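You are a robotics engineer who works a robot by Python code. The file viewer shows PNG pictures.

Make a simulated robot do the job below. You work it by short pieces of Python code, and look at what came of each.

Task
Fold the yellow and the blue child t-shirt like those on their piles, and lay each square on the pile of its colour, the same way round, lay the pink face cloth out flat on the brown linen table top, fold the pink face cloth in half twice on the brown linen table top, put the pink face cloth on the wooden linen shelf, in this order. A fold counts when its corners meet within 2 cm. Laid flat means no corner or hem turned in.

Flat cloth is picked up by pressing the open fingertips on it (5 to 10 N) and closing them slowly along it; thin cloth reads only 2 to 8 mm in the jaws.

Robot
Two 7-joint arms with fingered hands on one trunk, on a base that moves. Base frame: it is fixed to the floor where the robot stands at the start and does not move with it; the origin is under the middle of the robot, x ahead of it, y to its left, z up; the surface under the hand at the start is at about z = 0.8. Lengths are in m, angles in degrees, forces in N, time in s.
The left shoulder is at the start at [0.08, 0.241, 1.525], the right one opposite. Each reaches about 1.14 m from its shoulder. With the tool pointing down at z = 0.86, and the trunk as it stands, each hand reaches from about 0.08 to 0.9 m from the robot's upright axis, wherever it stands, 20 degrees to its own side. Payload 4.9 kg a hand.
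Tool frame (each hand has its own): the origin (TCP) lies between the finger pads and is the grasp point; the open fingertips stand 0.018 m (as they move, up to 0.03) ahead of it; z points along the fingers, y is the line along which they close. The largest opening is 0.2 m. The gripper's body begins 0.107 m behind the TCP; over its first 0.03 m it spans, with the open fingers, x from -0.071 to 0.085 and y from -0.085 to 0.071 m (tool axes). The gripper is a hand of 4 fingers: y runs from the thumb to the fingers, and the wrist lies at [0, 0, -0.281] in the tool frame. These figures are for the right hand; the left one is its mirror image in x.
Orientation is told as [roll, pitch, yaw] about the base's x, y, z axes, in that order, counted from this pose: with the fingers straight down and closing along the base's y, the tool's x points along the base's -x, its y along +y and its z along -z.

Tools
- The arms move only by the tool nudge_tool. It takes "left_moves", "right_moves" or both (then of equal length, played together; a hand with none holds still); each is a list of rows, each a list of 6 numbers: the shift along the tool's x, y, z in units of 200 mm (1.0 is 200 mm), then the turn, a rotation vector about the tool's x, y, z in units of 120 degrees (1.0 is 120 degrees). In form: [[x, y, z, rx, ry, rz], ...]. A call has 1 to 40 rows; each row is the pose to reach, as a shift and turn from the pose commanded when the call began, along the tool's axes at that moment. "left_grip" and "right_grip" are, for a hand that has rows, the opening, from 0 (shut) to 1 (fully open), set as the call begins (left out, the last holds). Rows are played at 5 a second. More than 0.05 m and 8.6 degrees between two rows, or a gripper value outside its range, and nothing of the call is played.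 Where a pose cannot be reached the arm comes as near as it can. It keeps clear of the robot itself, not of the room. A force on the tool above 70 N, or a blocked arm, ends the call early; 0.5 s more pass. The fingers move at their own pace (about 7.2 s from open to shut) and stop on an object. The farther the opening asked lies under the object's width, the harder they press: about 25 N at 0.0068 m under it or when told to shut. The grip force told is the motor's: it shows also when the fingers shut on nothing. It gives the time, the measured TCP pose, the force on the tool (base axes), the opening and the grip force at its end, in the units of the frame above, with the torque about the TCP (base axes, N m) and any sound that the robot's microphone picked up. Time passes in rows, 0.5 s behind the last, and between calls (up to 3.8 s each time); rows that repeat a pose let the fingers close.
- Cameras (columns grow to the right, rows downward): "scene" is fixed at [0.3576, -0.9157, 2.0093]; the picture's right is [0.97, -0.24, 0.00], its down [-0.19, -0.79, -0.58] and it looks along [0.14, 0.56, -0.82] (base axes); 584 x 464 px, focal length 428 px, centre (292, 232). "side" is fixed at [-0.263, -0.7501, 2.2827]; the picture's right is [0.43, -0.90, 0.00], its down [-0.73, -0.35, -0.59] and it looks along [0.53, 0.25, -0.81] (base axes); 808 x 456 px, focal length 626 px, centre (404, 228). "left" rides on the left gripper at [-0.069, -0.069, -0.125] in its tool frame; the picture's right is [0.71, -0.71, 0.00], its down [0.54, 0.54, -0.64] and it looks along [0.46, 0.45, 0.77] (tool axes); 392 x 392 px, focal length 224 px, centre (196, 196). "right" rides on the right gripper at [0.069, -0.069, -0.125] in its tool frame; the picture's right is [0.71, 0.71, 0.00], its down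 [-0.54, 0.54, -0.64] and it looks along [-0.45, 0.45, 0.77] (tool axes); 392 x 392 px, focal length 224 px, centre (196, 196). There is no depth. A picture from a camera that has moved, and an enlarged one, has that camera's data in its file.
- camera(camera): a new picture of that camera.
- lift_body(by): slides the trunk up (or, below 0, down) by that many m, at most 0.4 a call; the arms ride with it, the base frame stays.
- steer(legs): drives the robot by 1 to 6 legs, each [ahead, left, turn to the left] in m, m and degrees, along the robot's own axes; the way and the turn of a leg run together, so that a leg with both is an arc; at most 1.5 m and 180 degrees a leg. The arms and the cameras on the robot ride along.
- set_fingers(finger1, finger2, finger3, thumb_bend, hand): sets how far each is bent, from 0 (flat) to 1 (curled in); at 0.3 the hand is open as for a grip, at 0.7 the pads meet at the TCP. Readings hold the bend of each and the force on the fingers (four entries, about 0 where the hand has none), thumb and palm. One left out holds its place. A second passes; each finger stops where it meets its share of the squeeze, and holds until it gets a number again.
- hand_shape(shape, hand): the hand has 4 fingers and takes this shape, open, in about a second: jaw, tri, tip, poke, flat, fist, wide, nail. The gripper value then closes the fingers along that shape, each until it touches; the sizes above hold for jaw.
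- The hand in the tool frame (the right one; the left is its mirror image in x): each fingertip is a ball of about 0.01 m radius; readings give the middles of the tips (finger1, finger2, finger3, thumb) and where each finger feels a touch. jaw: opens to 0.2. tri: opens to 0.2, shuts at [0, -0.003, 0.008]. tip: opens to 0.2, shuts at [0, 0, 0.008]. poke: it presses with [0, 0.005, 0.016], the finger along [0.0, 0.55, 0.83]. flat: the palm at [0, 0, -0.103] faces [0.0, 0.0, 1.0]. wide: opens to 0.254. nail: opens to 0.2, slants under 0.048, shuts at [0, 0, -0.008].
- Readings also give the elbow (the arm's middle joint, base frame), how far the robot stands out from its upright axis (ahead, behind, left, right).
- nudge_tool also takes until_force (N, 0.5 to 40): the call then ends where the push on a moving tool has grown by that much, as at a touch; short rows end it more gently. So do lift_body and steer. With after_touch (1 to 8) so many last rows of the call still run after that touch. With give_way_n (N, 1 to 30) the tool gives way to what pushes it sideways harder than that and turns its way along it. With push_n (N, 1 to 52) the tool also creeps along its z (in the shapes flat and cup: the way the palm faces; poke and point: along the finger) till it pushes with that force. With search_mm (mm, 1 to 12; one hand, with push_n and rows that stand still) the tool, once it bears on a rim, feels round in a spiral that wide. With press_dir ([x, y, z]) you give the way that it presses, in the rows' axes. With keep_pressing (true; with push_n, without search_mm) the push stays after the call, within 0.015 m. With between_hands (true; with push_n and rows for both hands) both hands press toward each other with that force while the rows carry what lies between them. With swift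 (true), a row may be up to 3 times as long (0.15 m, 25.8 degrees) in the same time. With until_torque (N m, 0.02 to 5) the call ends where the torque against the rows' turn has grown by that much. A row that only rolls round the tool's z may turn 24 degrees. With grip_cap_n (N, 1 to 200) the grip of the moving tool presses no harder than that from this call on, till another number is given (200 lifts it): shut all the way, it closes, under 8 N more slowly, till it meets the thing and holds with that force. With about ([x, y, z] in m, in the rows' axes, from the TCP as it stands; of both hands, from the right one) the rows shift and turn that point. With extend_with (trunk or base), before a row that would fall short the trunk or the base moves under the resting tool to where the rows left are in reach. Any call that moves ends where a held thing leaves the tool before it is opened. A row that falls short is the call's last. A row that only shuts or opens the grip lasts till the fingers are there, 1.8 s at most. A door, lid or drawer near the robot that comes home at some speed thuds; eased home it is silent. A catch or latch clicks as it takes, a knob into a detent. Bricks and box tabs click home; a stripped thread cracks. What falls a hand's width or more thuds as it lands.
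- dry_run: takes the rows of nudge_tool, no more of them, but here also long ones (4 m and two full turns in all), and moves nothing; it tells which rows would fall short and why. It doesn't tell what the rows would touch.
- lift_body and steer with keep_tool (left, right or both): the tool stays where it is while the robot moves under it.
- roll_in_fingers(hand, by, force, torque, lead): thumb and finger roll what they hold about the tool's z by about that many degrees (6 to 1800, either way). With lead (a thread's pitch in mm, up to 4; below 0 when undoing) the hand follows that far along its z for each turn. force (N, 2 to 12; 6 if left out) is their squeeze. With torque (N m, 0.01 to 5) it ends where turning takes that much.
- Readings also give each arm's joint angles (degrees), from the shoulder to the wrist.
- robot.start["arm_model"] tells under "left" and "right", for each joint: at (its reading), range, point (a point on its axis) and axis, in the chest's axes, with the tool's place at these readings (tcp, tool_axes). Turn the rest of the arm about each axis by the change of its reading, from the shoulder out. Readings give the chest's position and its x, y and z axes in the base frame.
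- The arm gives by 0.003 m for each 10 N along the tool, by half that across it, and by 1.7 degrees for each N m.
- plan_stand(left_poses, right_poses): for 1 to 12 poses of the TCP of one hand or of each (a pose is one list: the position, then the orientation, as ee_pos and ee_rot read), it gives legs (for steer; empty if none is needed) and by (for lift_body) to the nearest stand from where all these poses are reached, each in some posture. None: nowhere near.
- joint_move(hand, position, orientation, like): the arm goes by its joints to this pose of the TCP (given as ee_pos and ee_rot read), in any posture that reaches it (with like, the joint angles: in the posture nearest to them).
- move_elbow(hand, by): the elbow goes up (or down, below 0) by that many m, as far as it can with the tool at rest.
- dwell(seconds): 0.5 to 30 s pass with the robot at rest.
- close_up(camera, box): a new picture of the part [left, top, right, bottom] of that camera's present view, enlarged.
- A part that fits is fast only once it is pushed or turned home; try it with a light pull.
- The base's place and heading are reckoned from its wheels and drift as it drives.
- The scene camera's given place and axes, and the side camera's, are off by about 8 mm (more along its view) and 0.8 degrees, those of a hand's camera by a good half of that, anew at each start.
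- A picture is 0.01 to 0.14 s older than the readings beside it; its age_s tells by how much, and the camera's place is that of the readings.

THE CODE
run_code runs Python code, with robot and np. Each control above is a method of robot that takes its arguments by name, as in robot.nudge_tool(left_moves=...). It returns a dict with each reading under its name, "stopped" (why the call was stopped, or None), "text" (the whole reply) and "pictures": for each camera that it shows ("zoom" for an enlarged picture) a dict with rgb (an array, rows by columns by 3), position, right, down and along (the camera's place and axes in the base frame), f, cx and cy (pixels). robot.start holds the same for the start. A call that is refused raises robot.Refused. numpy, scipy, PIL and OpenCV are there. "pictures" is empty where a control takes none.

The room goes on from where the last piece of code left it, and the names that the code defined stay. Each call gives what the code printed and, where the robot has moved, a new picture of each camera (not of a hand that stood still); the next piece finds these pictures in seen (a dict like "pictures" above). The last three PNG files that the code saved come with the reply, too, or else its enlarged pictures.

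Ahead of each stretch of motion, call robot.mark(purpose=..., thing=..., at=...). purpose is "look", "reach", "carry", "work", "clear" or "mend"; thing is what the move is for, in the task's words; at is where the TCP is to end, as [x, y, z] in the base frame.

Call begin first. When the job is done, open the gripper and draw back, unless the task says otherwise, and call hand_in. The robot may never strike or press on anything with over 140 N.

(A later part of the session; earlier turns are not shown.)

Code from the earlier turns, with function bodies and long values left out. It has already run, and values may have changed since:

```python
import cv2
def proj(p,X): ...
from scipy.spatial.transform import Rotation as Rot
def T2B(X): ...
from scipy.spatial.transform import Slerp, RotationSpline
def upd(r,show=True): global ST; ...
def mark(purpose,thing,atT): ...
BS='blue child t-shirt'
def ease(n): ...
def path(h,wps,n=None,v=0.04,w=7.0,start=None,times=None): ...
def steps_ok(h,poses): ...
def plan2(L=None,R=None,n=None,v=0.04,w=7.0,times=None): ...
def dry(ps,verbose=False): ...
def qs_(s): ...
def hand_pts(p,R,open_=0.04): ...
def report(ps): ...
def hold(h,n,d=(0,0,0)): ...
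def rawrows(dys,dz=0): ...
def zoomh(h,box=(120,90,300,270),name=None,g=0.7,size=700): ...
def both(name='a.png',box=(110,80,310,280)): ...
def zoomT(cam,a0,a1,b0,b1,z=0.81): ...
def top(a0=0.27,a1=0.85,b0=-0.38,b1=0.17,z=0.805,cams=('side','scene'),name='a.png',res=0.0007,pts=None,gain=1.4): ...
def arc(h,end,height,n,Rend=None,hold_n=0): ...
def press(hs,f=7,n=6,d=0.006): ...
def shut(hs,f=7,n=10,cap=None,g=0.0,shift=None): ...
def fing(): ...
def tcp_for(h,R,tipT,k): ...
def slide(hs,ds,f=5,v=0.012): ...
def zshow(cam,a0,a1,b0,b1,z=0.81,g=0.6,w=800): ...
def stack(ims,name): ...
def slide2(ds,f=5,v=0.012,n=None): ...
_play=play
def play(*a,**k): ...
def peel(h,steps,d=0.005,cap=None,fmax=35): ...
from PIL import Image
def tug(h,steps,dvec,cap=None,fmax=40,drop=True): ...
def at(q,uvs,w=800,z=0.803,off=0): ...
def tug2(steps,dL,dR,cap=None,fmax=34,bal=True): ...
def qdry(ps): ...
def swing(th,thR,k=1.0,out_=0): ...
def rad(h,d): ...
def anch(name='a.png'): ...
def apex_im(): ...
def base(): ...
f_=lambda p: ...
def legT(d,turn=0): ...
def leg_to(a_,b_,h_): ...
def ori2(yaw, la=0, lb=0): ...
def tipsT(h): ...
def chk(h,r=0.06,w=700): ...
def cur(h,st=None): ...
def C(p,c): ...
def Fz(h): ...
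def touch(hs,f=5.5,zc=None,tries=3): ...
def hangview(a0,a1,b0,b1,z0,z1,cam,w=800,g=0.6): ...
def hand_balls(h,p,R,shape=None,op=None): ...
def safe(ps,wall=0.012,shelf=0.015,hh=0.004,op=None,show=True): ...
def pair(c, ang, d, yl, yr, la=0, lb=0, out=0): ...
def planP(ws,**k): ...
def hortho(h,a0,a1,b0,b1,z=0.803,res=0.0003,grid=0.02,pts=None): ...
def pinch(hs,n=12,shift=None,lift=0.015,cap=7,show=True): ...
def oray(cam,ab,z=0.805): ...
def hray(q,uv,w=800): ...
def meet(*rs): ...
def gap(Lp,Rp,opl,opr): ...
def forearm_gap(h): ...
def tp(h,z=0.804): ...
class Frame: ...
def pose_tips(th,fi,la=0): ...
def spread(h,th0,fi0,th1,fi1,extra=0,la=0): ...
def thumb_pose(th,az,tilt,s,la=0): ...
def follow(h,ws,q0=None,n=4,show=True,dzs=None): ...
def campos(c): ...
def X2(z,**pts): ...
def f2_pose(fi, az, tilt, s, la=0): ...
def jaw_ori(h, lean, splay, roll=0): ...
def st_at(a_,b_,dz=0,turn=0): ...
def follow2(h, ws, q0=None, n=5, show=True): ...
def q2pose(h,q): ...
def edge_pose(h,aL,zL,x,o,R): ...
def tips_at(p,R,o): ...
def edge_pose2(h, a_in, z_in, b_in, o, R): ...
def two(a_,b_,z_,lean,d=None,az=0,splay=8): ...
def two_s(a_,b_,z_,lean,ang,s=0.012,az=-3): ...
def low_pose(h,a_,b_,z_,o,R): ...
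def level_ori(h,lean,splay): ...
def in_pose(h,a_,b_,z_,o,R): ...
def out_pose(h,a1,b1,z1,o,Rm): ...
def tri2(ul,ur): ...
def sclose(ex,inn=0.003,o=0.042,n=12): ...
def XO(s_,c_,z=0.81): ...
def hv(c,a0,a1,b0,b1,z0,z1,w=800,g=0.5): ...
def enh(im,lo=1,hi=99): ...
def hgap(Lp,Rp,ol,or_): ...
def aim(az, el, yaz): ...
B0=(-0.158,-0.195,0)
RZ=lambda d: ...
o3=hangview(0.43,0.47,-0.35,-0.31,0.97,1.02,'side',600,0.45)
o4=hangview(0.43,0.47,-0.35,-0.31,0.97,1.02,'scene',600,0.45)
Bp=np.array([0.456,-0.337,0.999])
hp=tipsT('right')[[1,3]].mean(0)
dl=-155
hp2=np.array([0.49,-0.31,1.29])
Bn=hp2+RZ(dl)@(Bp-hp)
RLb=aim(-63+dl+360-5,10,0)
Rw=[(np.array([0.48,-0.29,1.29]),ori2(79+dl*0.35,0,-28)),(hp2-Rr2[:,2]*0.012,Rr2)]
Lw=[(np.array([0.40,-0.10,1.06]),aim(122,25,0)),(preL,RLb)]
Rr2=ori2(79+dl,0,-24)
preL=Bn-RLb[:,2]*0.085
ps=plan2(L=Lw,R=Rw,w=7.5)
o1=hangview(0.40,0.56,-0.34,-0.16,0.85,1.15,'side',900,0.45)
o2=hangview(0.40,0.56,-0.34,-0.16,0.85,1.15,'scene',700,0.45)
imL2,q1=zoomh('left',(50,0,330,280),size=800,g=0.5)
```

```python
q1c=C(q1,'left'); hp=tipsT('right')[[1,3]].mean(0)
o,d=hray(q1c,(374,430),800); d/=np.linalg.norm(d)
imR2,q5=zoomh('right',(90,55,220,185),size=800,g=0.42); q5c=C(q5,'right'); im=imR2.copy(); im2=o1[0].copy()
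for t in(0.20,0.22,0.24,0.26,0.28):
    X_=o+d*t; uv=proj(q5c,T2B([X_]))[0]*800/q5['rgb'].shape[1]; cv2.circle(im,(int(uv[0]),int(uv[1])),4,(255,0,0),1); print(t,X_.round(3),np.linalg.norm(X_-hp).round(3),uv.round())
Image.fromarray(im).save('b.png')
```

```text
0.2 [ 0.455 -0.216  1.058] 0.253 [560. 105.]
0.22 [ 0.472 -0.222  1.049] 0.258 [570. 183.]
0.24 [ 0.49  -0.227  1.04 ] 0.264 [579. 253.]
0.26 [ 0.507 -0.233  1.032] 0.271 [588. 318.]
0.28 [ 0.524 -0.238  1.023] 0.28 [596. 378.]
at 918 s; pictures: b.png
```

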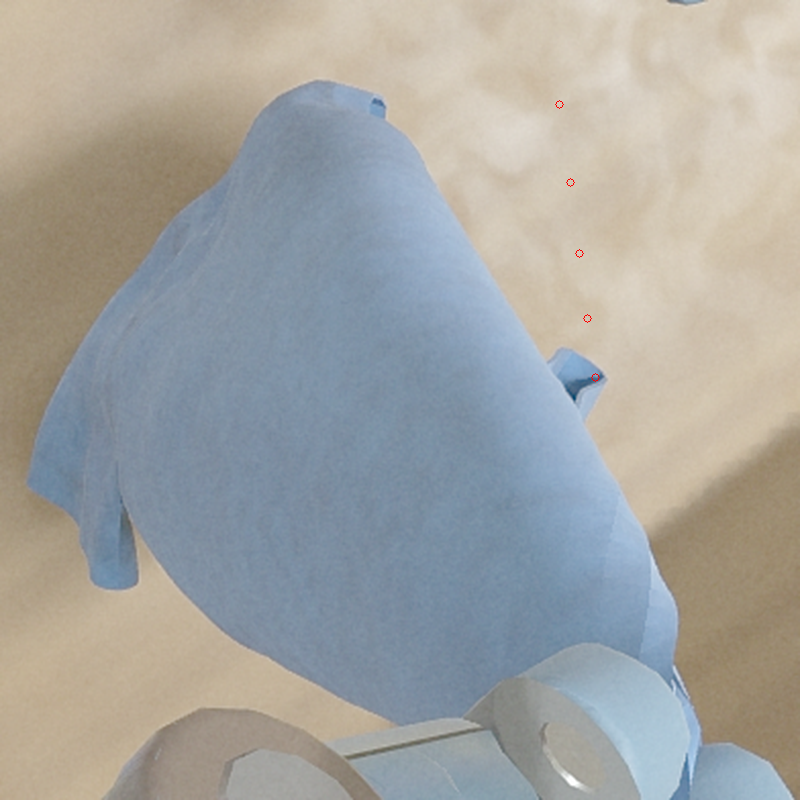

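```python
Pt=at(q5c,[(563,350),(606,378),(585,362)],800,1.026); print(Pt.round(4)); nv=Pt[1]-Pt[0]; print(np.degrees(np.arctan2(nv[1],nv[0])))
print(meet(hray(q1c,(374,430),800),hray(q5c,(585,362),800)))
imL2,q2=zoomh('left',(150,90,240,180),size=700,g=0.42); imR3,q6=zoomh('right',(170,102,200,132),size=700,g=0.42)
Image.fromarray(np.hstack([imL2,imR3])).save('b.png')
```

```text
[[ 0.5107 -0.2424  1.026 ]
 [ 0.5247 -0.2362  1.026 ]
 [ 0.5173 -0.2389  1.026 ]]
23.886499921634762
(array([ 0.5182, -0.2375,  1.025 ]), [0.0013, 0.0013])
at 918 s; pictures: b.png
```

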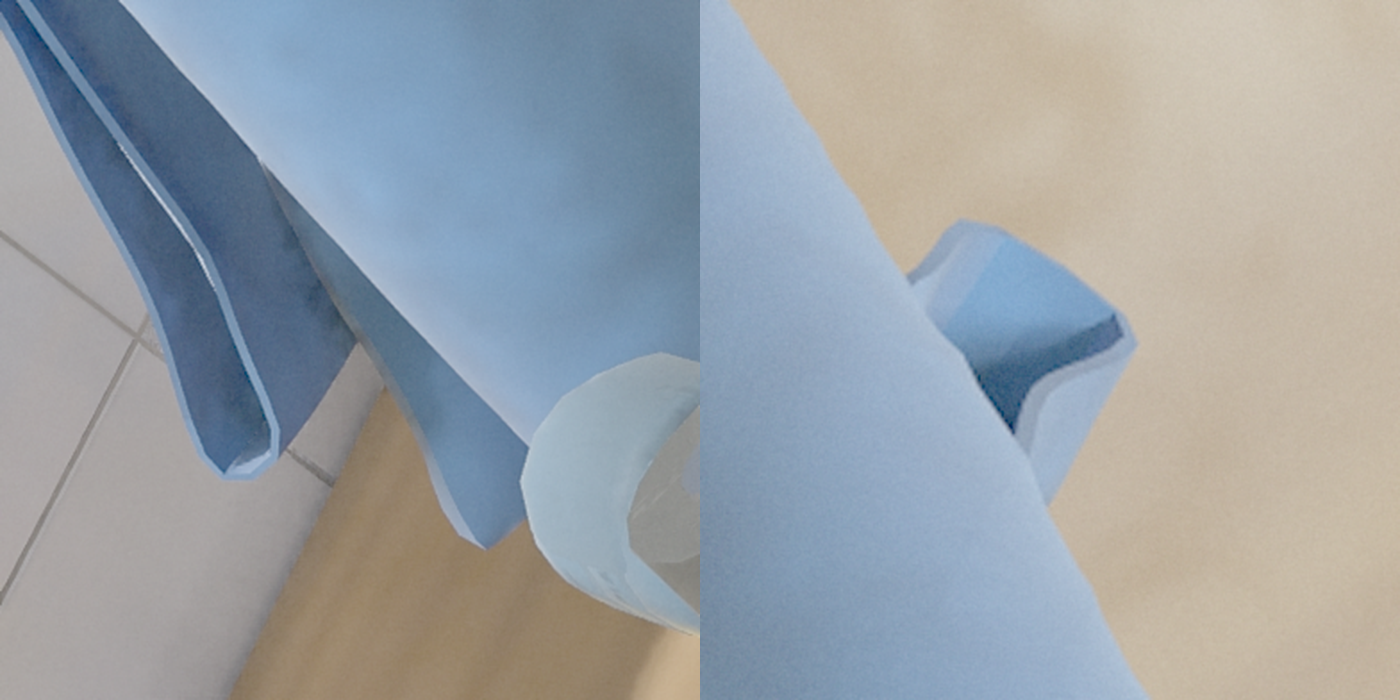

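```python
RLb=aim(116,12,0); Gb=np.array([0.518,-0.2375,1.025])+RLb[:,2]*0.017+[0,0,0.015]
pg=Gb-RLb[:,2]*0.012+RLb[:,1]*0.004
ps=plan2(L=[(pg-RLb[:,2]*0.05,RLb),(pg,RLb)],v=0.022); safe(ps)
r=_play(ps,lg=0.16)
imL2,q2=zoomh('left',(110,80,290,260),size=800,g=0.42); imR3,q6=zoomh('right',(130,60,230,160),size=800,g=0.42)
Image.fromarray(np.hstack([imL2,imR3])).save('b.png')
```

```text
left 8 rows; wall gap 0.285 shelf gap 0.133 zmin 0.887
hand-hand gap 0.106
t 920.4 stopped None {}
  left [ 0.5238 -0.2404  1.0399] z [ 0.43 -0.88 -0.2 ] y [ 0.9   0.44 -0.  ] F [ 0.3  1.5 -3.2] w 0.0311 gf 0.1 q [  56   64 -108  115   54   -8   96] el [0.18 0.35 1.15]
  right [ 0.4905 -0.3161  1.3003] z [-0.    0.4  -0.91] y [0.97 0.22 0.1 ] F [-1.9  1.6 -0.3] w 0.0 gf 8.3 q [ 53 110 -80 105 126 -75  39] el [ 0.2  -0.75  1.51]
at 920 s; pictures: scene, left, side, b.png
```

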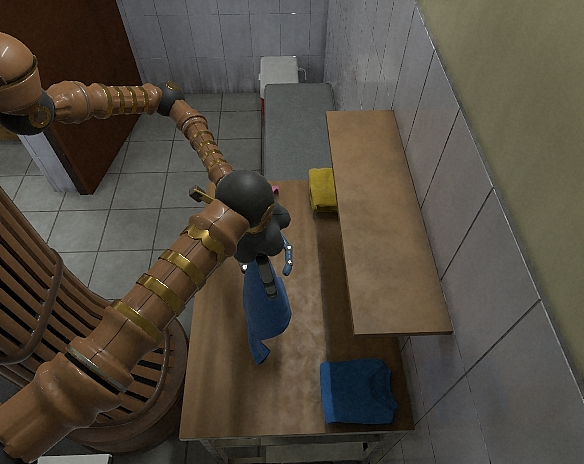

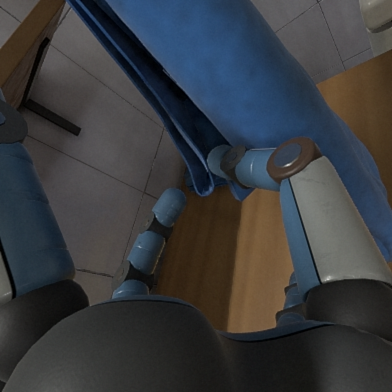

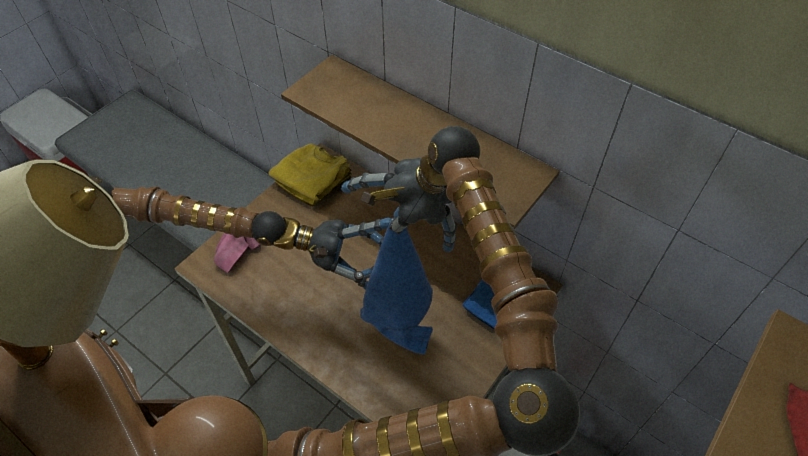

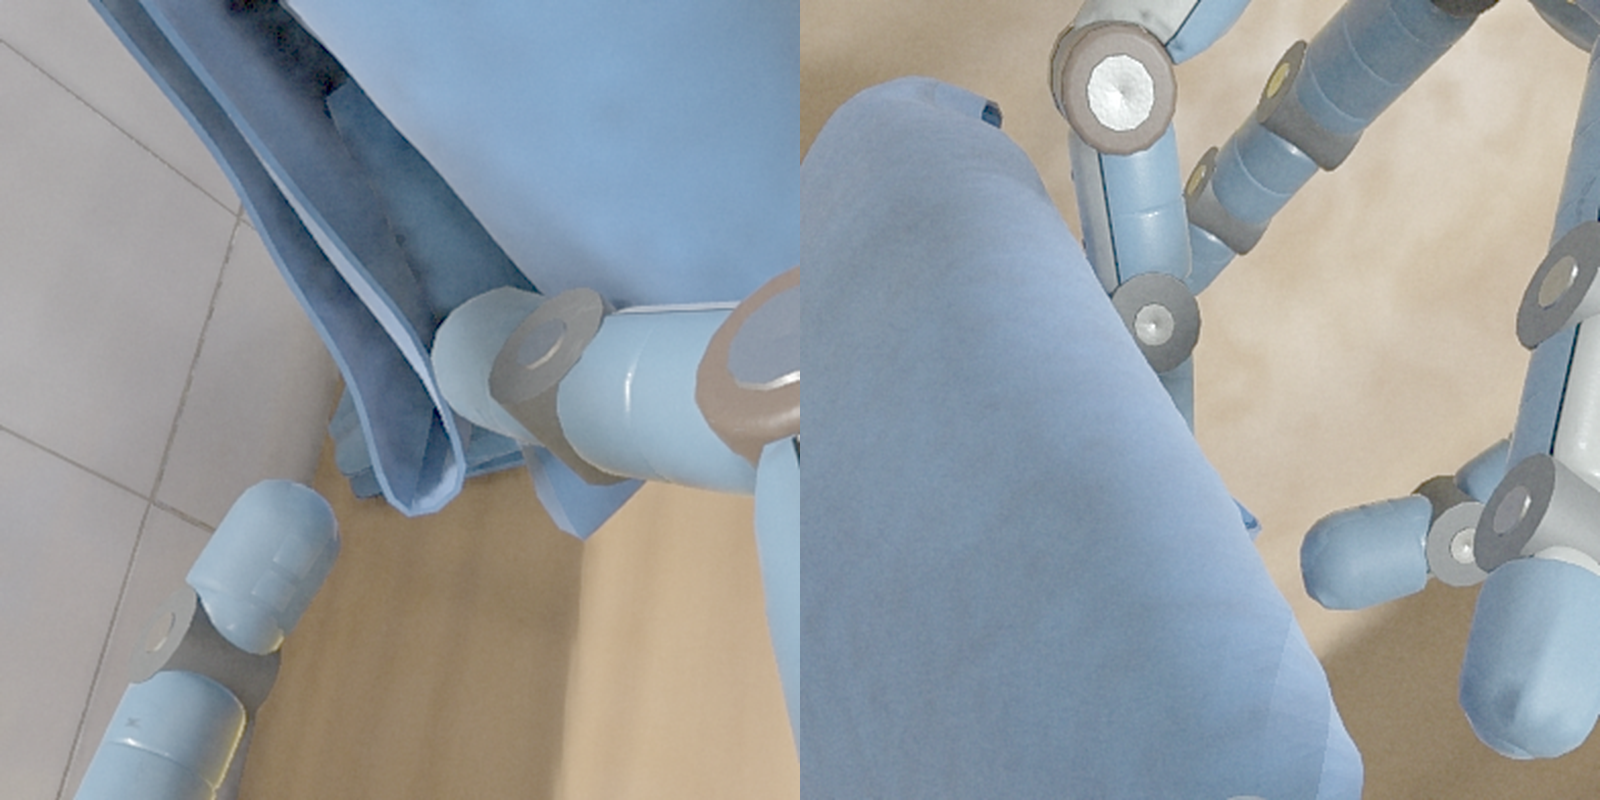

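```python
q2c=C(q2,'left'); q6c=C(q6,'right'); X_,e_=meet(hray(q2c,(398,505),800),hray(q6c,(460,523),800)); pl,Rl=cur('left'); print(X_,e_,((X_-pl)@Rl).round(4))
X2_,e_=meet(hray(q2c,(285,530),800),hray(q6c,(540,558),800)); print('f2',((X2_-pl)@Rl).round(4),e_)
```

```text
[ 0.5362 -0.2469  1.0265] [0.0003, 0.0003] [0.0108 0.0082 0.0138]
f2 [-0.0024  0.0242  0.0091] [0.0001, 0.0001]
at 920 s; pictures: none, as the robot has not moved
```

```python
d=Rl@np.array([0.0,0.004,0.018])
ps={'left':[(pl+d*min(1,(k+1)/2),Rl) for k in range(8)]}
r=_play(ps,lg=0,check=False,grip_cap_n=8,show=False); fing()
r=_play({'left':hold('left',4,-Rl[:,2]*0.045+[0,0.01,0.0])},check=False)
imL2,q2=zoomh('left',(110,80,290,260),size=800,g=0.42); imR3,q6=zoomh('right',(110,40,250,180),size=800,g=0.42)
Image.fromarray(np.hstack([imL2,imR3])).save('b.png')
```

```text
left ff [0.0, 0.0, 0.1, 0.0, 0.0, 0.1] tips [[-137, 0, -6], [0, 7, 12], [138, 0, -6], [0, -10, 10]]
  right ff [0.0, 0.0, 0.1, 0.1, 0.1, 0.1] tips [[116, 0, 6], [0, 6, 12], [-115, 0, 6], [0, -10, 10]]
t 927.6 stopped None {}
  left [ 0.5156 -0.2049  1.0467] z [ 0.43 -0.88 -0.2 ] y [ 0.9   0.44 -0.  ] F [-1.6  0.8 -3.7] w 0.0 gf 8.3 q [  59   70 -112  117   57   -2   96] el [0.17 0.38 1.19]
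  right [ 0.4901 -0.3155  1.3005] z [-0.    0.4  -0.91] y [0.97 0.22 0.1 ] F [-1.2  2.2 -0.5] w 0.0 gf 7.4 q [ 53 110 -80 105 126 -75  39] el [ 0.2  -0.75  1.51]
at 928 s; pictures: scene, left, side, b.png
```

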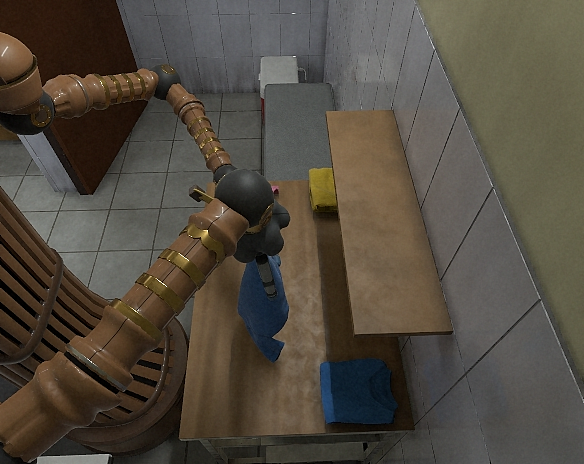

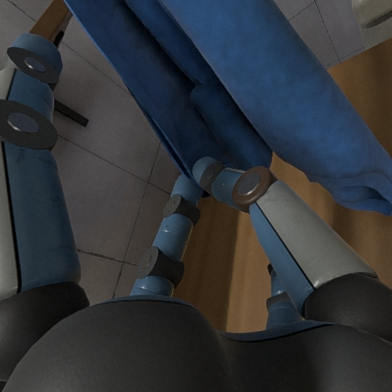

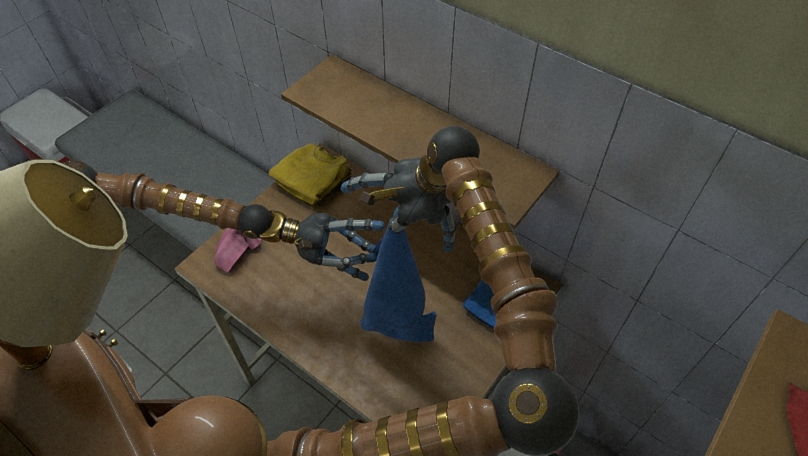

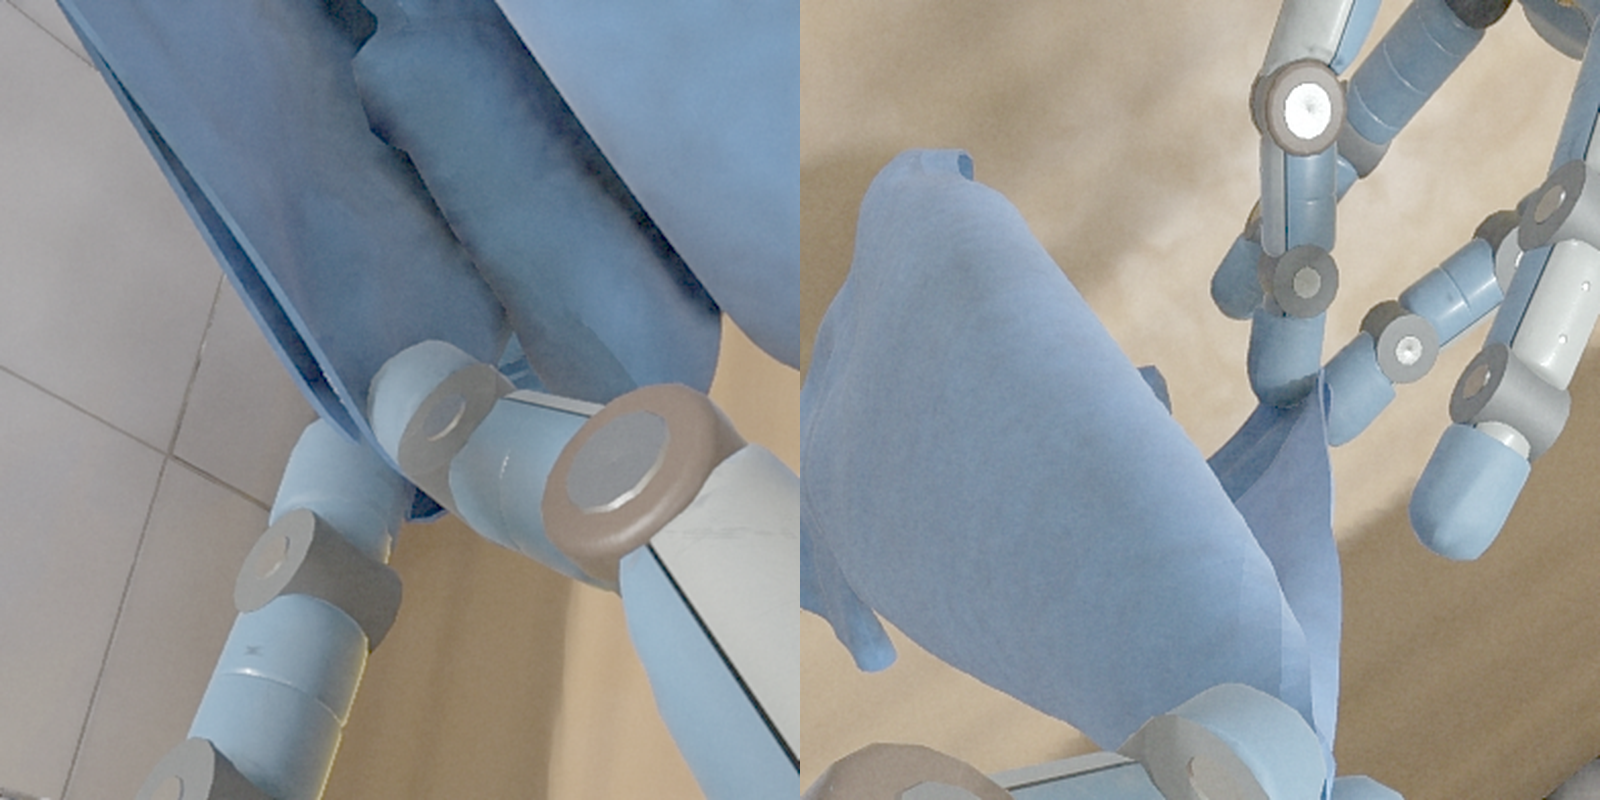

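```python
def tipc(h):
    p,R_=cur(h); return p+R_[:,2]*0.011
print(np.linalg.norm(tipc('left')-tipc('right')))
def hem2(a_,z_,la=0,d=0.262,bc=-0.23,yl=315,yr=-135,out=8,roll=0):
    RL_=ori2(yl,la,out); RR_=ori2(yr,la,-out); u=np.array([0,np.cos(np.radians(roll)),-np.sin(np.radians(roll))]); c=np.array([a_,bc,z_])
    return (c+u*d/2-RL_[:,2]*0.011,RL_),(c-u*d/2-RR_[:,2]*0.011,RR_)
for yl,yr in((315,-135),(300,-60),(240,-120),(225,-45)):
    print('==',yl,yr)
    W=[hem2(0.47,1.25,0,yl=yl,yr=yr,out=20),hem2(0.30,1.26,10,yl=yl,yr=yr,out=12),hem2(0.215,1.24,18,yl=yl,yr=yr),hem2(0.215,0.97,12,yl=yl,yr=yr),hem2(0.45,0.90,5,yl=yl,yr=yr,out=0),hem2(0.65,0.815,-3,yl=yl,yr=yr,out=0)]
    for i,h in enumerate(('left','right')): follow2(h,[(w[i][0],w[i][1],B0) for w in W])
    print([round(float(hgap(*w,0,0)),3) for w in W])
```

```text
0.2659344117342485
== 315 -135
[ 0.47 -0.1   1.26] [ 51. 114. -87. 108. 125. -68.  99.] el [0.21 0.33 1.54] err 0.000 fa gap 0.334 lim 2 9
[ 0.3  -0.1   1.27] [ 56. 121. -81. 125. 135. -72. 110.] el [0.17 0.33 1.6 ] err 0.000 fa gap 0.422 lim 2 2
[ 0.22 -0.1   1.25] [ 55. 122. -81. 132. 140. -73. 115.] el [0.17 0.32 1.6 ] err 0.000 fa gap 0.438 lim 2 2
[ 0.22 -0.1   0.98] [  40.  108. -118.  139.   95.  -50.  133.] el [0.28 0.29 1.48] err 0.000 fa gap 0.358 lim 4 8
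[ 0.45 -0.1   0.91] [  28.  100. -122.  104.   99.  -58.  114.] el [0.33 0.22 1.42] err 0.000 fa gap 0.156 lim 2 23
[ 0.65 -0.1   0.83] [  17.   87. -122.   65.   99.  -57.   93.] el [0.36 0.13 1.31] err 0.000 fa gap 0.038 lim 3 24
[ 0.47 -0.36  1.26] [ 56. 120. -92. 108. 133. -65.  89.] el [ 0.17 -0.74  1.58] err 0.000 fa gap 0.334 lim 2 3
[ 0.3  -0.36  1.27] [ 64. 124. -82. 125. 138. -72. 100.] el [ 0.11 -0.76  1.61] err 0.000 fa gap 0.422 lim 2 0
[ 0.22 -0.36  1.25] [ 64. 124. -81. 133. 142. -74. 106.] el [ 0.11 -0.76  1.61] err 0.000 fa gap 0.438 lim 2 0
[ 0.22 -0.36  0.98] [  49.  109. -119.  140.   96.  -50.  124.] el [ 0.23 -0.74  1.48] err 0.000 fa gap 0.358 lim 4 7
[ 0.45 -0.36  0.91] [  34.  101. -123.  106.   98.  -58.  109.] el [ 0.31 -0.66  1.42] err 0.000 fa gap 0.156 lim 2 23
[ 0.65 -0.36  0.83] [  22.   87. -123.   67.   98.  -57.   89.] el [ 0.35 -0.58  1.31] err 0.000 fa gap 0.038 lim 3 24
[0.06, 0.043, 0.038, 0.039, 0.016, 0.016]
== 300 -60
[ 0.47 -0.1   1.26] [ 51. 115. -88. 108. 126. -68.  84.] el [0.21 0.33 1.55] err 0.000 fa gap 0.334 lim 2 8
[ 0.3  -0.1   1.27] [ 56. 122. -81. 125. 136. -72.  95.] el [0.17 0.33 1.6 ] err 0.000 fa gap 0.422 lim 2 1
[ 0.22 -0.1   1.25] [ 55. 123. -81. 132. 141. -72.  99.] el [0.17 0.32 1.61] err 0.000 fa gap 0.438 lim 2 1
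[ 0.22 -0.1   0.98] [  40.  109. -119.  139.   96.  -48.  118.] el [0.28 0.29 1.48] err 0.000 fa gap 0.358 lim 4 8
[ 0.45 -0.1   0.91] [  28.  101. -123.  104.  100.  -57.   99.] el [0.33 0.21 1.42] err 0.000 fa gap 0.156 lim 2 22
[ 0.65 -0.1   0.83] [  17.   87. -123.   65.  100.  -57.   78.] el [0.36 0.13 1.31] err 0.000 fa gap 0.038 lim 3 23
[ 0.47 -0.36  1.26] [ 55. 106. -81. 108. 120. -77.  23.] el [ 0.2  -0.77  1.49] err 0.000 fa gap 0.334 lim 2 18
[ 0.3  -0.36  1.27] [ 61. 112. -76. 125. 130. -81.  35.] el [ 0.15 -0.78  1.54] err 0.000 fa gap 0.422 lim 2 11
[ 0.22 -0.36  1.25] [ 62. 113. -76. 133. 136. -82.  40.] el [ 0.14 -0.78  1.54] err 0.000 fa gap 0.438 lim 2 10
[ 0.22 -0.36  0.98] [  54.   98. -112.  140.   92.  -63.   50.] el [ 0.21 -0.78  1.4 ] err 0.000 fa gap 0.358 lim 4 7
[ 0.45 -0.36  0.91] [  38.   93. -115.  106.   91.  -67.   35.] el [ 0.29 -0.69  1.37] err 0.000 fa gap 0.156 lim 2 30
[ 0.65 -0.36  0.83] [  24.   82. -114.   67.   90.  -62.   15.] el [ 0.34 -0.59  1.28] err 0.000 fa gap 0.039 lim 3 32
[0.114, 0.097, 0.091, 0.092, 0.065, 0.065]
== 240 -120
[ 0.47 -0.1   1.26] [ 49. 104. -80. 108. 116. -78.  30.] el [0.24 0.34 1.47] err 0.000 fa gap 0.334 lim 2 19
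[ 0.3  -0.1   1.27] [ 53. 110. -75. 125. 128. -82.  44.] el [0.2  0.35 1.52] err 0.000 fa gap 0.422 lim 2 14
[ 0.22 -0.1   1.25] [ 53. 111. -76. 132. 134. -81.  50.] el [0.21 0.34 1.52] err 0.000 fa gap 0.438 lim 2 13
[ 0.22 -0.1   0.98] [  46.   96. -111.  139.   91.  -64.   59.] el [0.26 0.33 1.39] err 0.000 fa gap 0.358 lim 4 8
[ 0.45 -0.1   0.91] [  33.   92. -114.  104.   91.  -68.   40.] el [0.32 0.25 1.36] err 0.000 fa gap 0.156 lim 2 31
[ 0.65 -0.1   0.83] [  19.   82. -114.   65.   90.  -63.   18.] el [0.35 0.15 1.28] err 0.000 fa gap 0.039 lim 3 33
[ 0.47 -0.36  1.26] [ 56. 117. -90. 108. 130. -68.  76.] el [ 0.17 -0.75  1.56] err 0.000 fa gap 0.334 lim 2 7
[ 0.3  -0.36  1.27] [ 64. 124. -82. 125. 138. -72.  85.] el [ 0.11 -0.76  1.61] err 0.000 fa gap 0.422 lim 2 0
[ 0.22 -0.36  1.25] [ 64. 124. -81. 133. 142. -74.  91.] el [ 0.11 -0.76  1.61] err 0.000 fa gap 0.438 lim 2 0
[ 0.22 -0.36  0.98] [  49.  109. -119.  140.   96.  -50.  109.] el [ 0.23 -0.74  1.48] err 0.000 fa gap 0.358 lim 4 7
[ 0.45 -0.36  0.91] [  34.  101. -123.  106.   98.  -58.   94.] el [ 0.31 -0.66  1.42] err 0.000 fa gap 0.156 lim 2 23
[ 0.65 -0.36  0.83] [  22.   87. -123.   67.   98.  -57.   74.] el [ 0.35 -0.58  1.31] err 0.000 fa gap 0.038 lim 3 24
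[0.114, 0.097, 0.091, 0.092, 0.065, 0.065]
== 225 -45
[ 0.47 -0.1   1.26] [ 50. 124. -99. 105. -38.  60. 172.] el [0.19 0.3  1.6 ] err 0.012 fa gap 0.334 lim 2 0
[ 0.3  -0.1   1.27] [ 61. 124. -90. 121. -33.  67. 172.] el [0.14 0.34 1.61] err 0.037 fa gap 0.422 lim 2 0
[ 0.22 -0.1   1.25] [ 62. 124. -91. 128. -29.  68. 172.] el [0.13 0.35 1.61] err 0.045 fa gap 0.438 lim 2 0
[ 0.22 -0.1   0.98] [  21.  124. -147.  131.  -35.   21.  172.] el [0.29 0.16 1.58] err 0.041 fa gap 0.358 lim 2 0
[ 0.45 -0.1   0.91] [  14.  115. -147.   99.  -41.   38.  172.] el [0.33 0.12 1.52] err 0.021 fa gap 0.156 lim 3 0
[ 0.65 -0.1   0.83] [   7.   97. -147.   64.  -50.   44.  172.] el [0.37 0.07 1.37] err 0.014 fa gap 0.036 lim 3 0
[ 0.47 -0.36  1.26] [ 55. 104. -79. 108. 118. -79.   9.] el [ 0.2  -0.77  1.47] err 0.000 fa gap 0.334 lim 2 20
[ 0.3  -0.36  1.27] [ 61. 110. -74. 125. 129. -84.  22.] el [ 0.16 -0.79  1.52] err 0.000 fa gap 0.422 lim 2 14
[ 0.22 -0.36  1.25] [ 61. 110. -75. 133. 134. -84.  27.] el [ 0.15 -0.79  1.52] err 0.000 fa gap 0.438 lim 2 13
[ 0.22 -0.36  0.98] [  55.   95. -111.  140.   91.  -67.   35.] el [ 0.2  -0.79  1.38] err 0.000 fa gap 0.358 lim 4 7
[ 0.45 -0.36  0.91] [  39.   91. -113.  106.   90.  -70.   20.] el [ 0.29 -0.7   1.35] err 0.000 fa gap 0.156 lim 2 32
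[ 0.65 -0.36  0.83] [  25.   81. -112.   67.   88.  -64.   -0.] el [ 0.33 -0.59  1.27] err 0.000 fa gap 0.039 lim 3 34
[0.06, 0.051, 0.047, 0.045, 0.036, 0.036]
at 928 s; pictures: none, as the robot has not moved
```

```python
cl,cr=tipc('left'),tipc('right'); Rl=cur('left')[1]; Rr=cur('right')[1]
Wend=hem2(0.42,1.26,0,yl=300,yr=-60,out=20); cE=np.array([0.42,-0.23,1.26]); c0=(cl+cr)/2; u0=(cl-cr)/np.linalg.norm(cl-cr)
rv=Rot.align_vectors([[0,1,0]],[u0])[0].as_rotvec(); n_=16; ps={'left':[],'right':[]}
sL=Slerp([0,1],Rot.from_matrix([Rl,Wend[0][1]])); sR=Slerp([0,1],Rot.from_matrix([Rr,Wend[1][1]]))
for t in ease(n_):
    t=float(np.clip(t,0,1)); u_=Rot.from_rotvec(rv*t).apply(u0); c_=c0+(cE-c0)*t; d_=0.266-0.006*min(1,4*t)
    RL_=sL(t).as_matrix(); RR_=sR(t).as_matrix()
    ps['left'].append((c_+u_*d_/2-RL_[:,2]*0.011,RL_)); ps['right'].append((c_-u_*d_/2-RR_[:,2]*0.011,RR_))
print([steps_ok(h,ps[h]) for h in ps],min(hgap(a_,b_,0,0) for a_,b_ in zip(ps['left'],ps['right']))); safe(ps)
mark('work',BS,ps['left'][-1][0])
r=_play(ps)
o1=hangview(0.35,0.5,-0.48,0.02,0.8,1.3,'side',900,0.45); o2=hangview(0.33,0.52,-0.48,0.02,0.8,1.3,'scene',600,0.45)
Image.fromarray(o1[0]).save('a.png')
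imL2,q2=zoomh('left',(110,0,392,280),size=700,g=0.45); imR3,q6=zoomh('right',(40,0,320,280),size=700,g=0.45)
Image.fromarray(np.hstack([imL2,imR3])).save('b.png')
```

```text
[(np.float64(0.021326787485779413), np.float64(4.7691394410331425)), (np.float64(0.008050842644737233), np.float64(1.2778025938428168))] 0.09770021209989968
left 16 rows; wall gap 0.306 shelf gap 0.141 zmin 0.903
right 16 rows; wall gap 0.302 shelf gap 0.149 zmin 1.223
hand-hand gap 0.098
t 931.8 stopped None {}
  left [ 0.4196 -0.0969  1.2697] z [ 0.01 -0.34 -0.94] y [ 0.87  0.47 -0.16] F [ 0.5  0.7 -2.1] w 0.0 gf 7.8 q [ 53 109 -78 118 120 -72  96] el [0.21 0.35 1.51]
  right [ 0.4198 -0.3638  1.2706] z [-0.01  0.34 -0.94] y [0.87 0.47 0.17] F [-0.2  0.8  1.2] w 0.0 gf 8.3 q [ 62 106 -76 117 122 -77  27] el [ 0.15 -0.8   1.49]
at 932 s; pictures: scene, right, left, side, a.png, b.png
```

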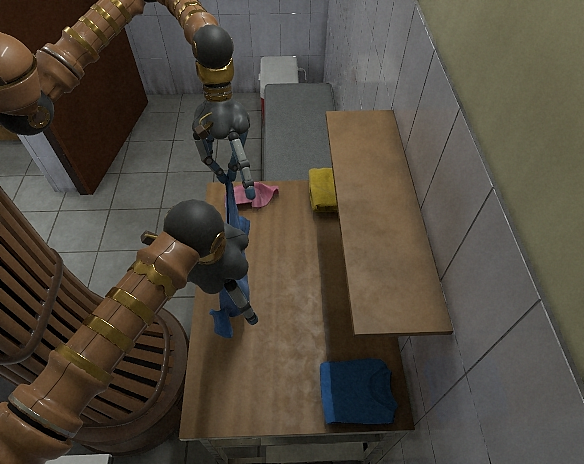

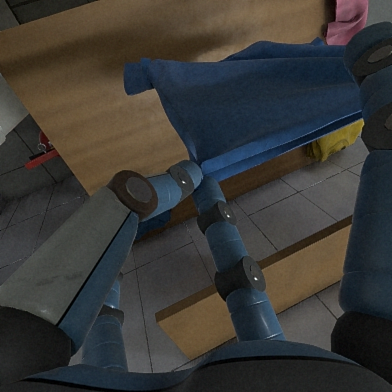

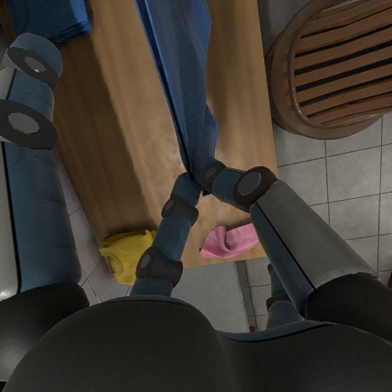

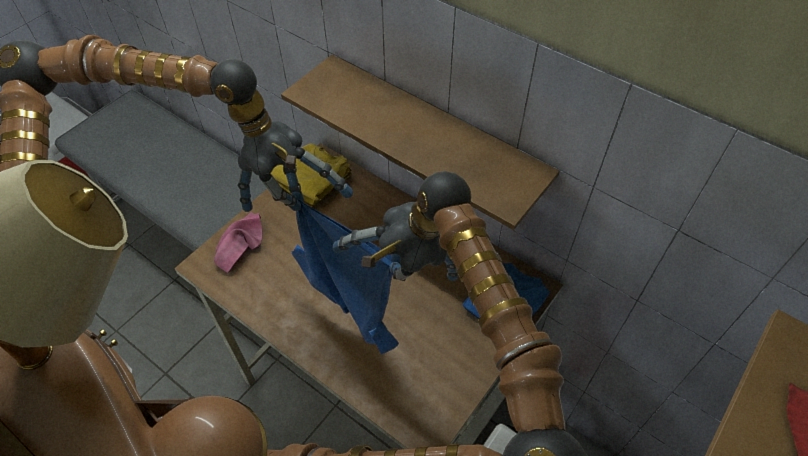

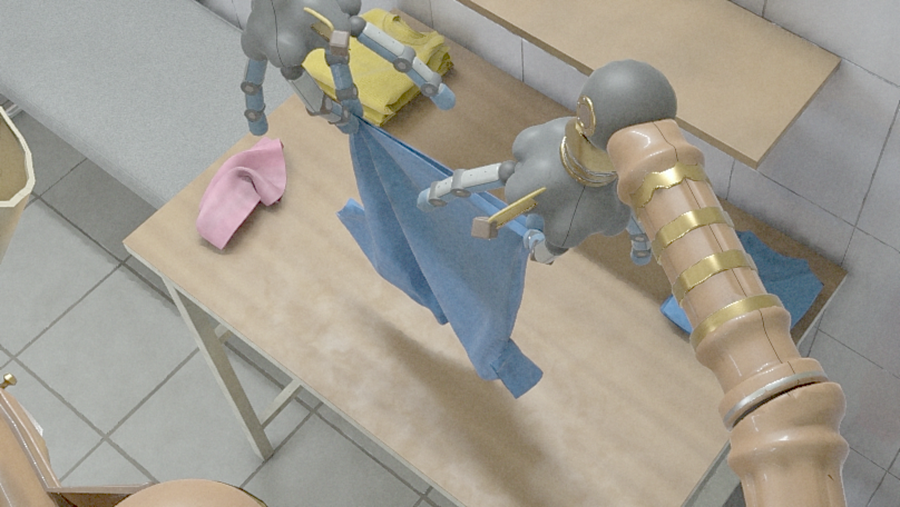

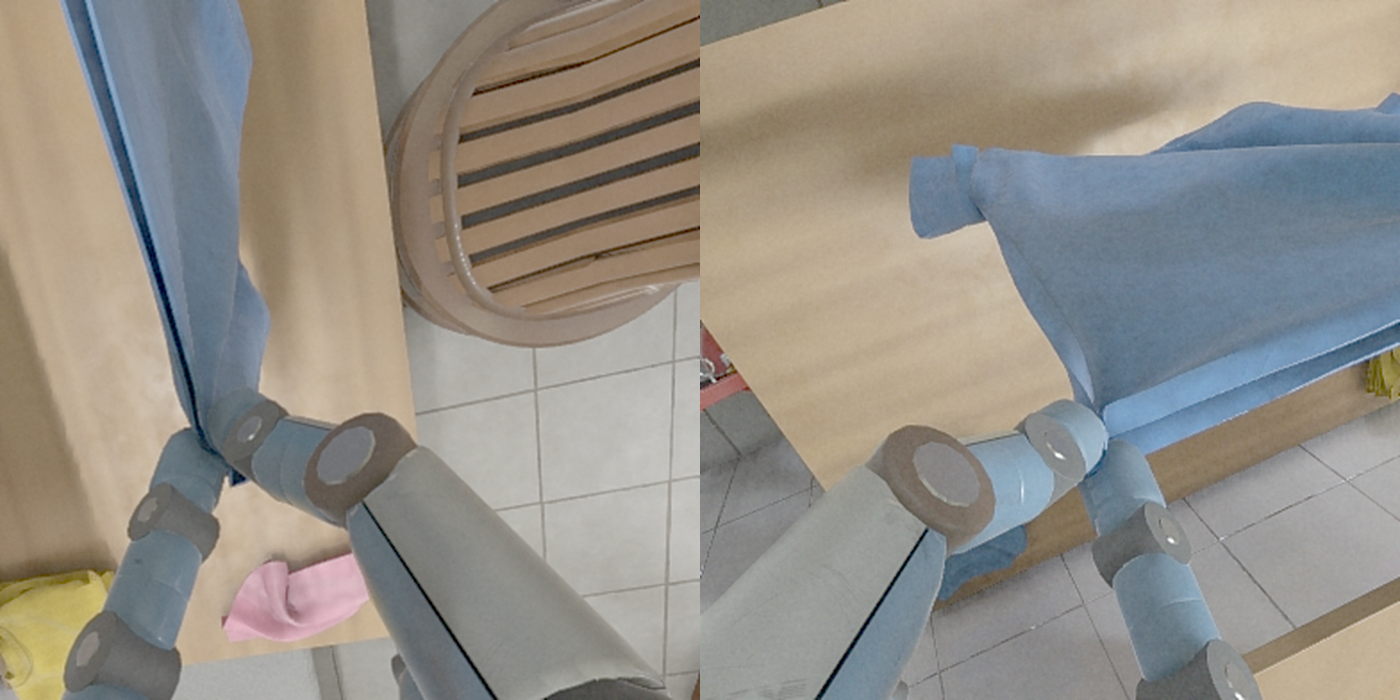

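```python
q=robot.close_up(camera='side',box=[270,190,430,365])['pictures']['zoom']; i1=np.clip(255*(q['rgb']/255.)**0.45,0,255).astype(np.uint8); i1=cv2.resize(i1,(880,962),interpolation=cv2.INTER_CUBIC); Image.fromarray(i1).save('a.png')
imR3,q6=zoomh('right',(150,120,260,230),size=700,g=0.42); imR4,q6=zoomh('right',(110,20,392,190),size=900,g=0.42)
stack([imR3,imR4],'b.png')
q=robot.close_up(camera='scene',box=[190,170,280,350])['pictures']['zoom']; i1=np.clip(255*(q['rgb']/255.)**0.45,0,255).astype(np.uint8); i1=cv2.resize(i1,(450,900),interpolation=cv2.INTER_CUBIC); Image.fromarray(i1).save('c.png')
```

```text
at 934 s; pictures: a.png, b.png, c.png
```

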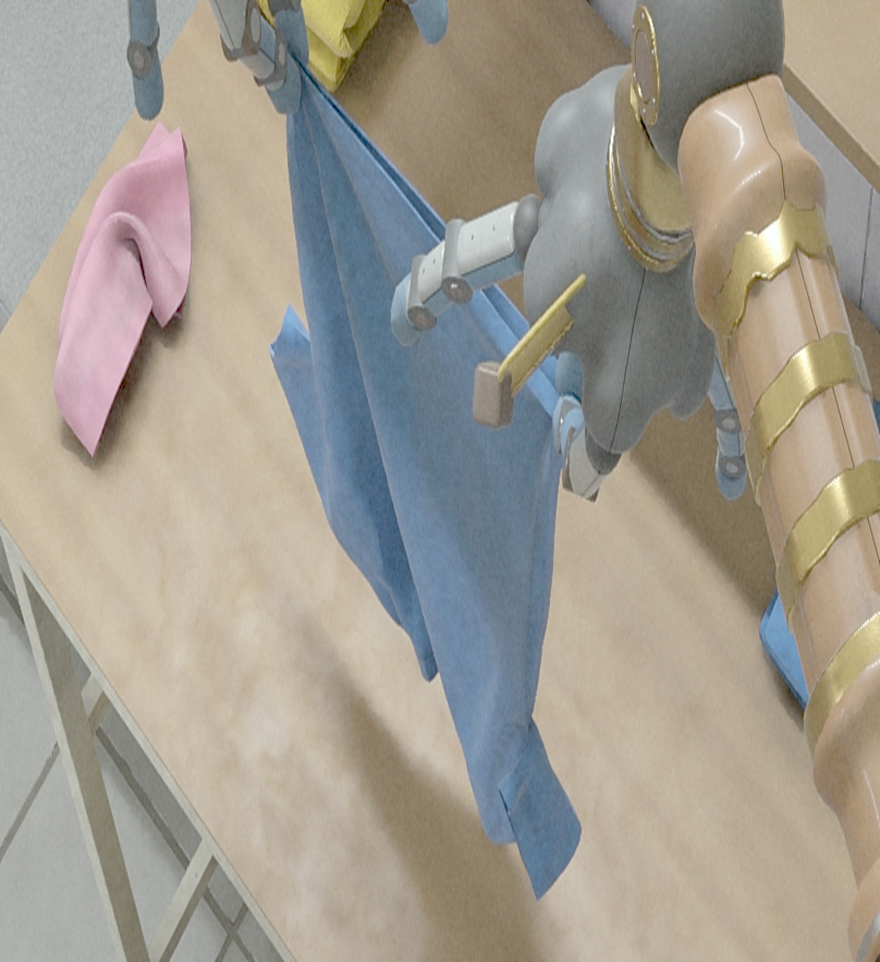

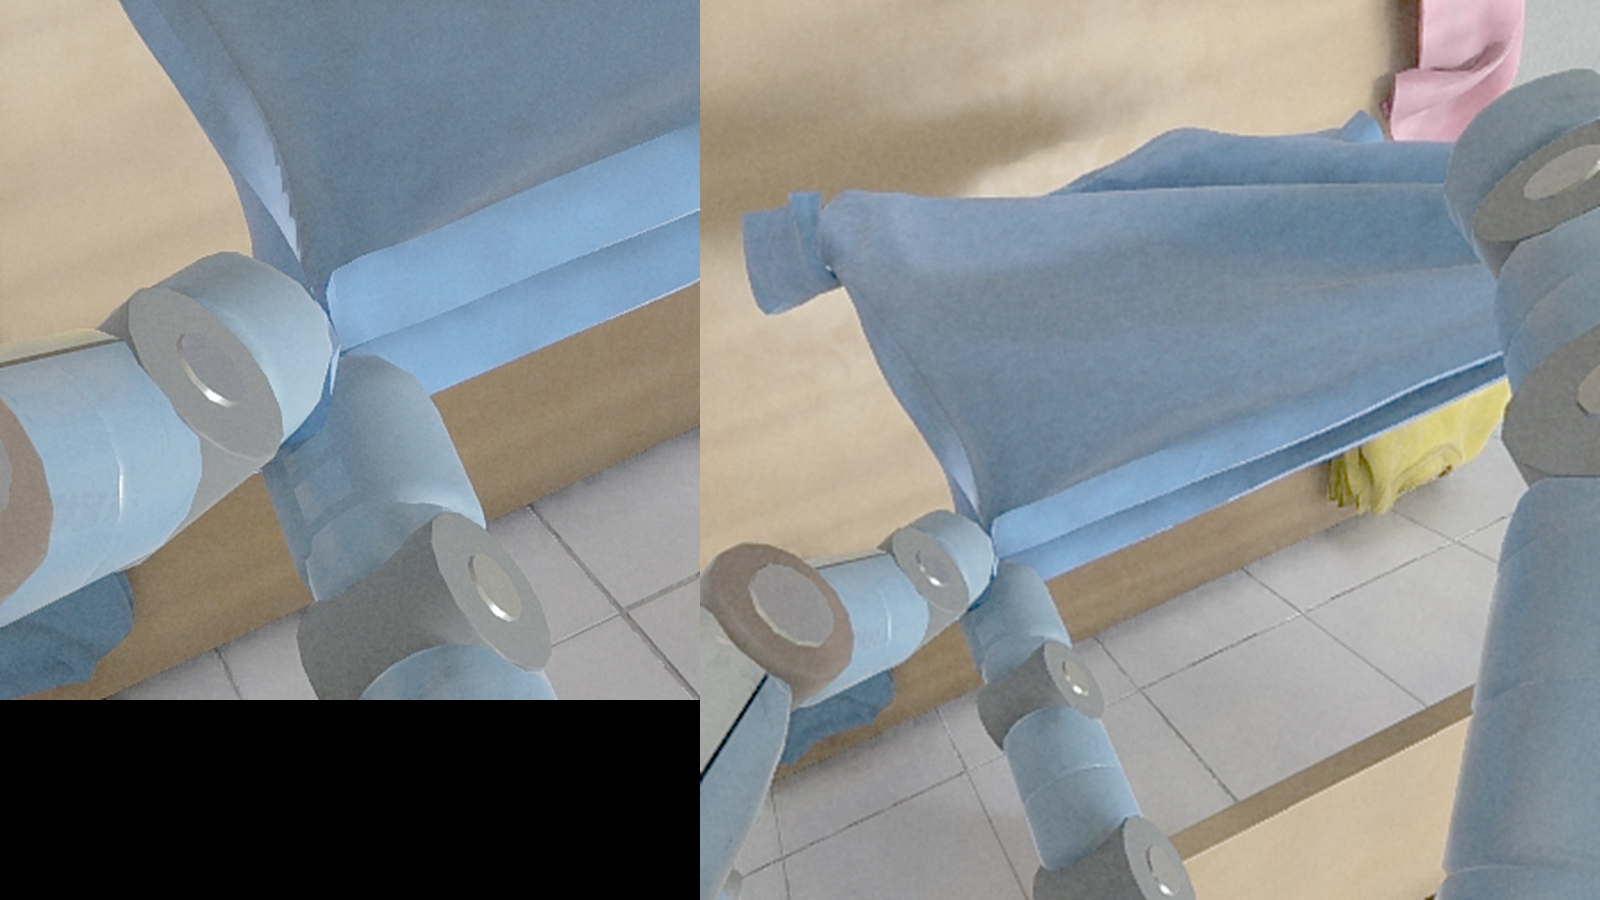

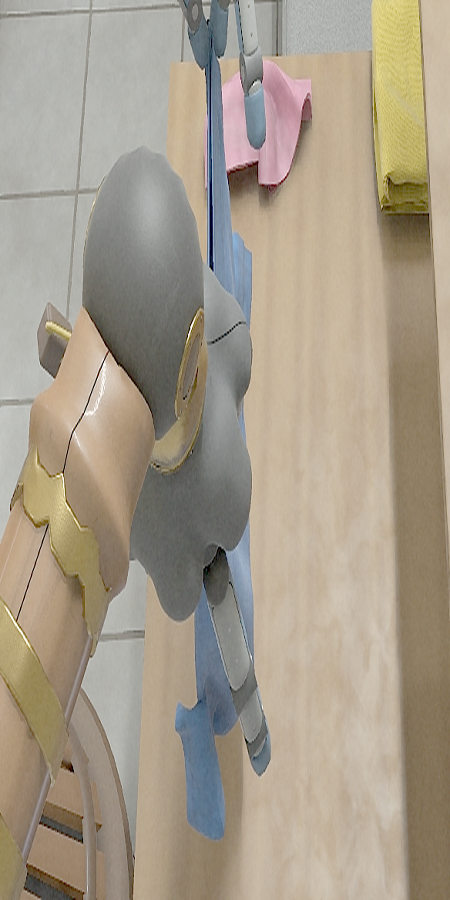

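```python
kw=dict(d=0.263,bc=-0.225)
W=[hem2(0.30,1.26,10,yl=300,yr=-80,out=14,**kw),hem2(0.21,1.22,19,yl=300,yr=-100,out=8,**kw),hem2(0.205,1.05,17,yl=300,yr=-118,out=6,**kw),hem2(0.225,0.92,10,yl=300,yr=-128,out=5,**kw)]
ps=planP(W,v=0.03); safe(ps); print(min(hgap(a_,b_,0,0) for a_,b_ in zip(ps['left'],ps['right']))); print(qdry(ps))
mark('work',BS,W[-1][0][0])
r=_play(ps)
o1=hangview(0.18,0.3,-0.48,0.02,0.5,0.95,'scene',600,0.45); Image.fromarray(o1[0]).save('a.png')
imL2,q2=zoomh('left',(80,0,392,300),size=700,g=0.45); imR3,q6=zoomh('right',(40,0,352,300),size=700,g=0.45)
Image.fromarray(np.hstack([imL2,imR3])).save('b.png')
```

```text
left 21 rows; wall gap 0.384 shelf gap 0.217 zmin 0.911
right 21 rows; wall gap 0.386 shelf gap 0.198 zmin 0.911
hand-hand gap -0.008
Traceback (most recent call last):
  File "code381", line 3, in <module>
    ps=planP(W,v=0.03); safe(ps); print(min(hgap(a_,b_,0,0) for a_,b_ in zip(ps['left'],ps['right']))); print(qdry(ps))
                        ~~~~^^^^
  File "code131", line 26, in safe
    assert d>hh
           ^^^^
AssertionError
at 934 s; pictures: none, as the robot has not moved
```

```python
W=[hem2(0.30,1.26,10,yl=322,yr=-70,out=14,**kw),hem2(0.21,1.22,19,yl=326,yr=-95,out=8,**kw),hem2(0.205,1.05,17,yl=326,yr=-118,out=6,**kw),hem2(0.225,0.92,10,yl=326,yr=-130,out=5,**kw)]
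ps=planP(W,v=0.03); safe(ps); print(min(hgap(a_,b_,0,0) for a_,b_ in zip(ps['left'],ps['right']))); print(qdry(ps))
mark('work',BS,W[-1][0][0])
r=_play(ps)
o1=hangview(0.18,0.3,-0.48,0.02,0.5,0.95,'scene',600,0.45); Image.fromarray(o1[0]).save('a.png')
imL2,q2=zoomh('left',(80,0,392,300),size=700,g=0.45); imR3,q6=zoomh('right',(40,0,352,300),size=700,g=0.45)
Image.fromarray(np.hstack([imL2,imR3])).save('b.png')
```

```text
left 22 rows; wall gap 0.378 shelf gap 0.211 zmin 0.911
right 22 rows; wall gap 0.387 shelf gap 0.195 zmin 0.911
hand-hand gap 0.050
0.04955445975135539
(True, [])
t 938.5 stopped None {}
  left [ 0.2253 -0.0927  0.9311] z [-0.18 -0.09 -0.98] y [ 0.55  0.82 -0.17] F [ 0.2 -1.7 -2.3] w 0.0 gf 8.0 q [  41   93 -117  138   82  -63  152] el [0.29 0.3  1.36]
  right [ 0.2286 -0.3575  0.9297] z [-0.17  0.09 -0.98] y [ 0.75 -0.63 -0.19] F [-0.9  1.4  0.2] w 0.0 gf 8.0 q [  52   95 -119  139   81  -63  125] el [ 0.22 -0.77  1.38]
at 939 s; pictures: scene, right, left, side, a.png, b.png
```

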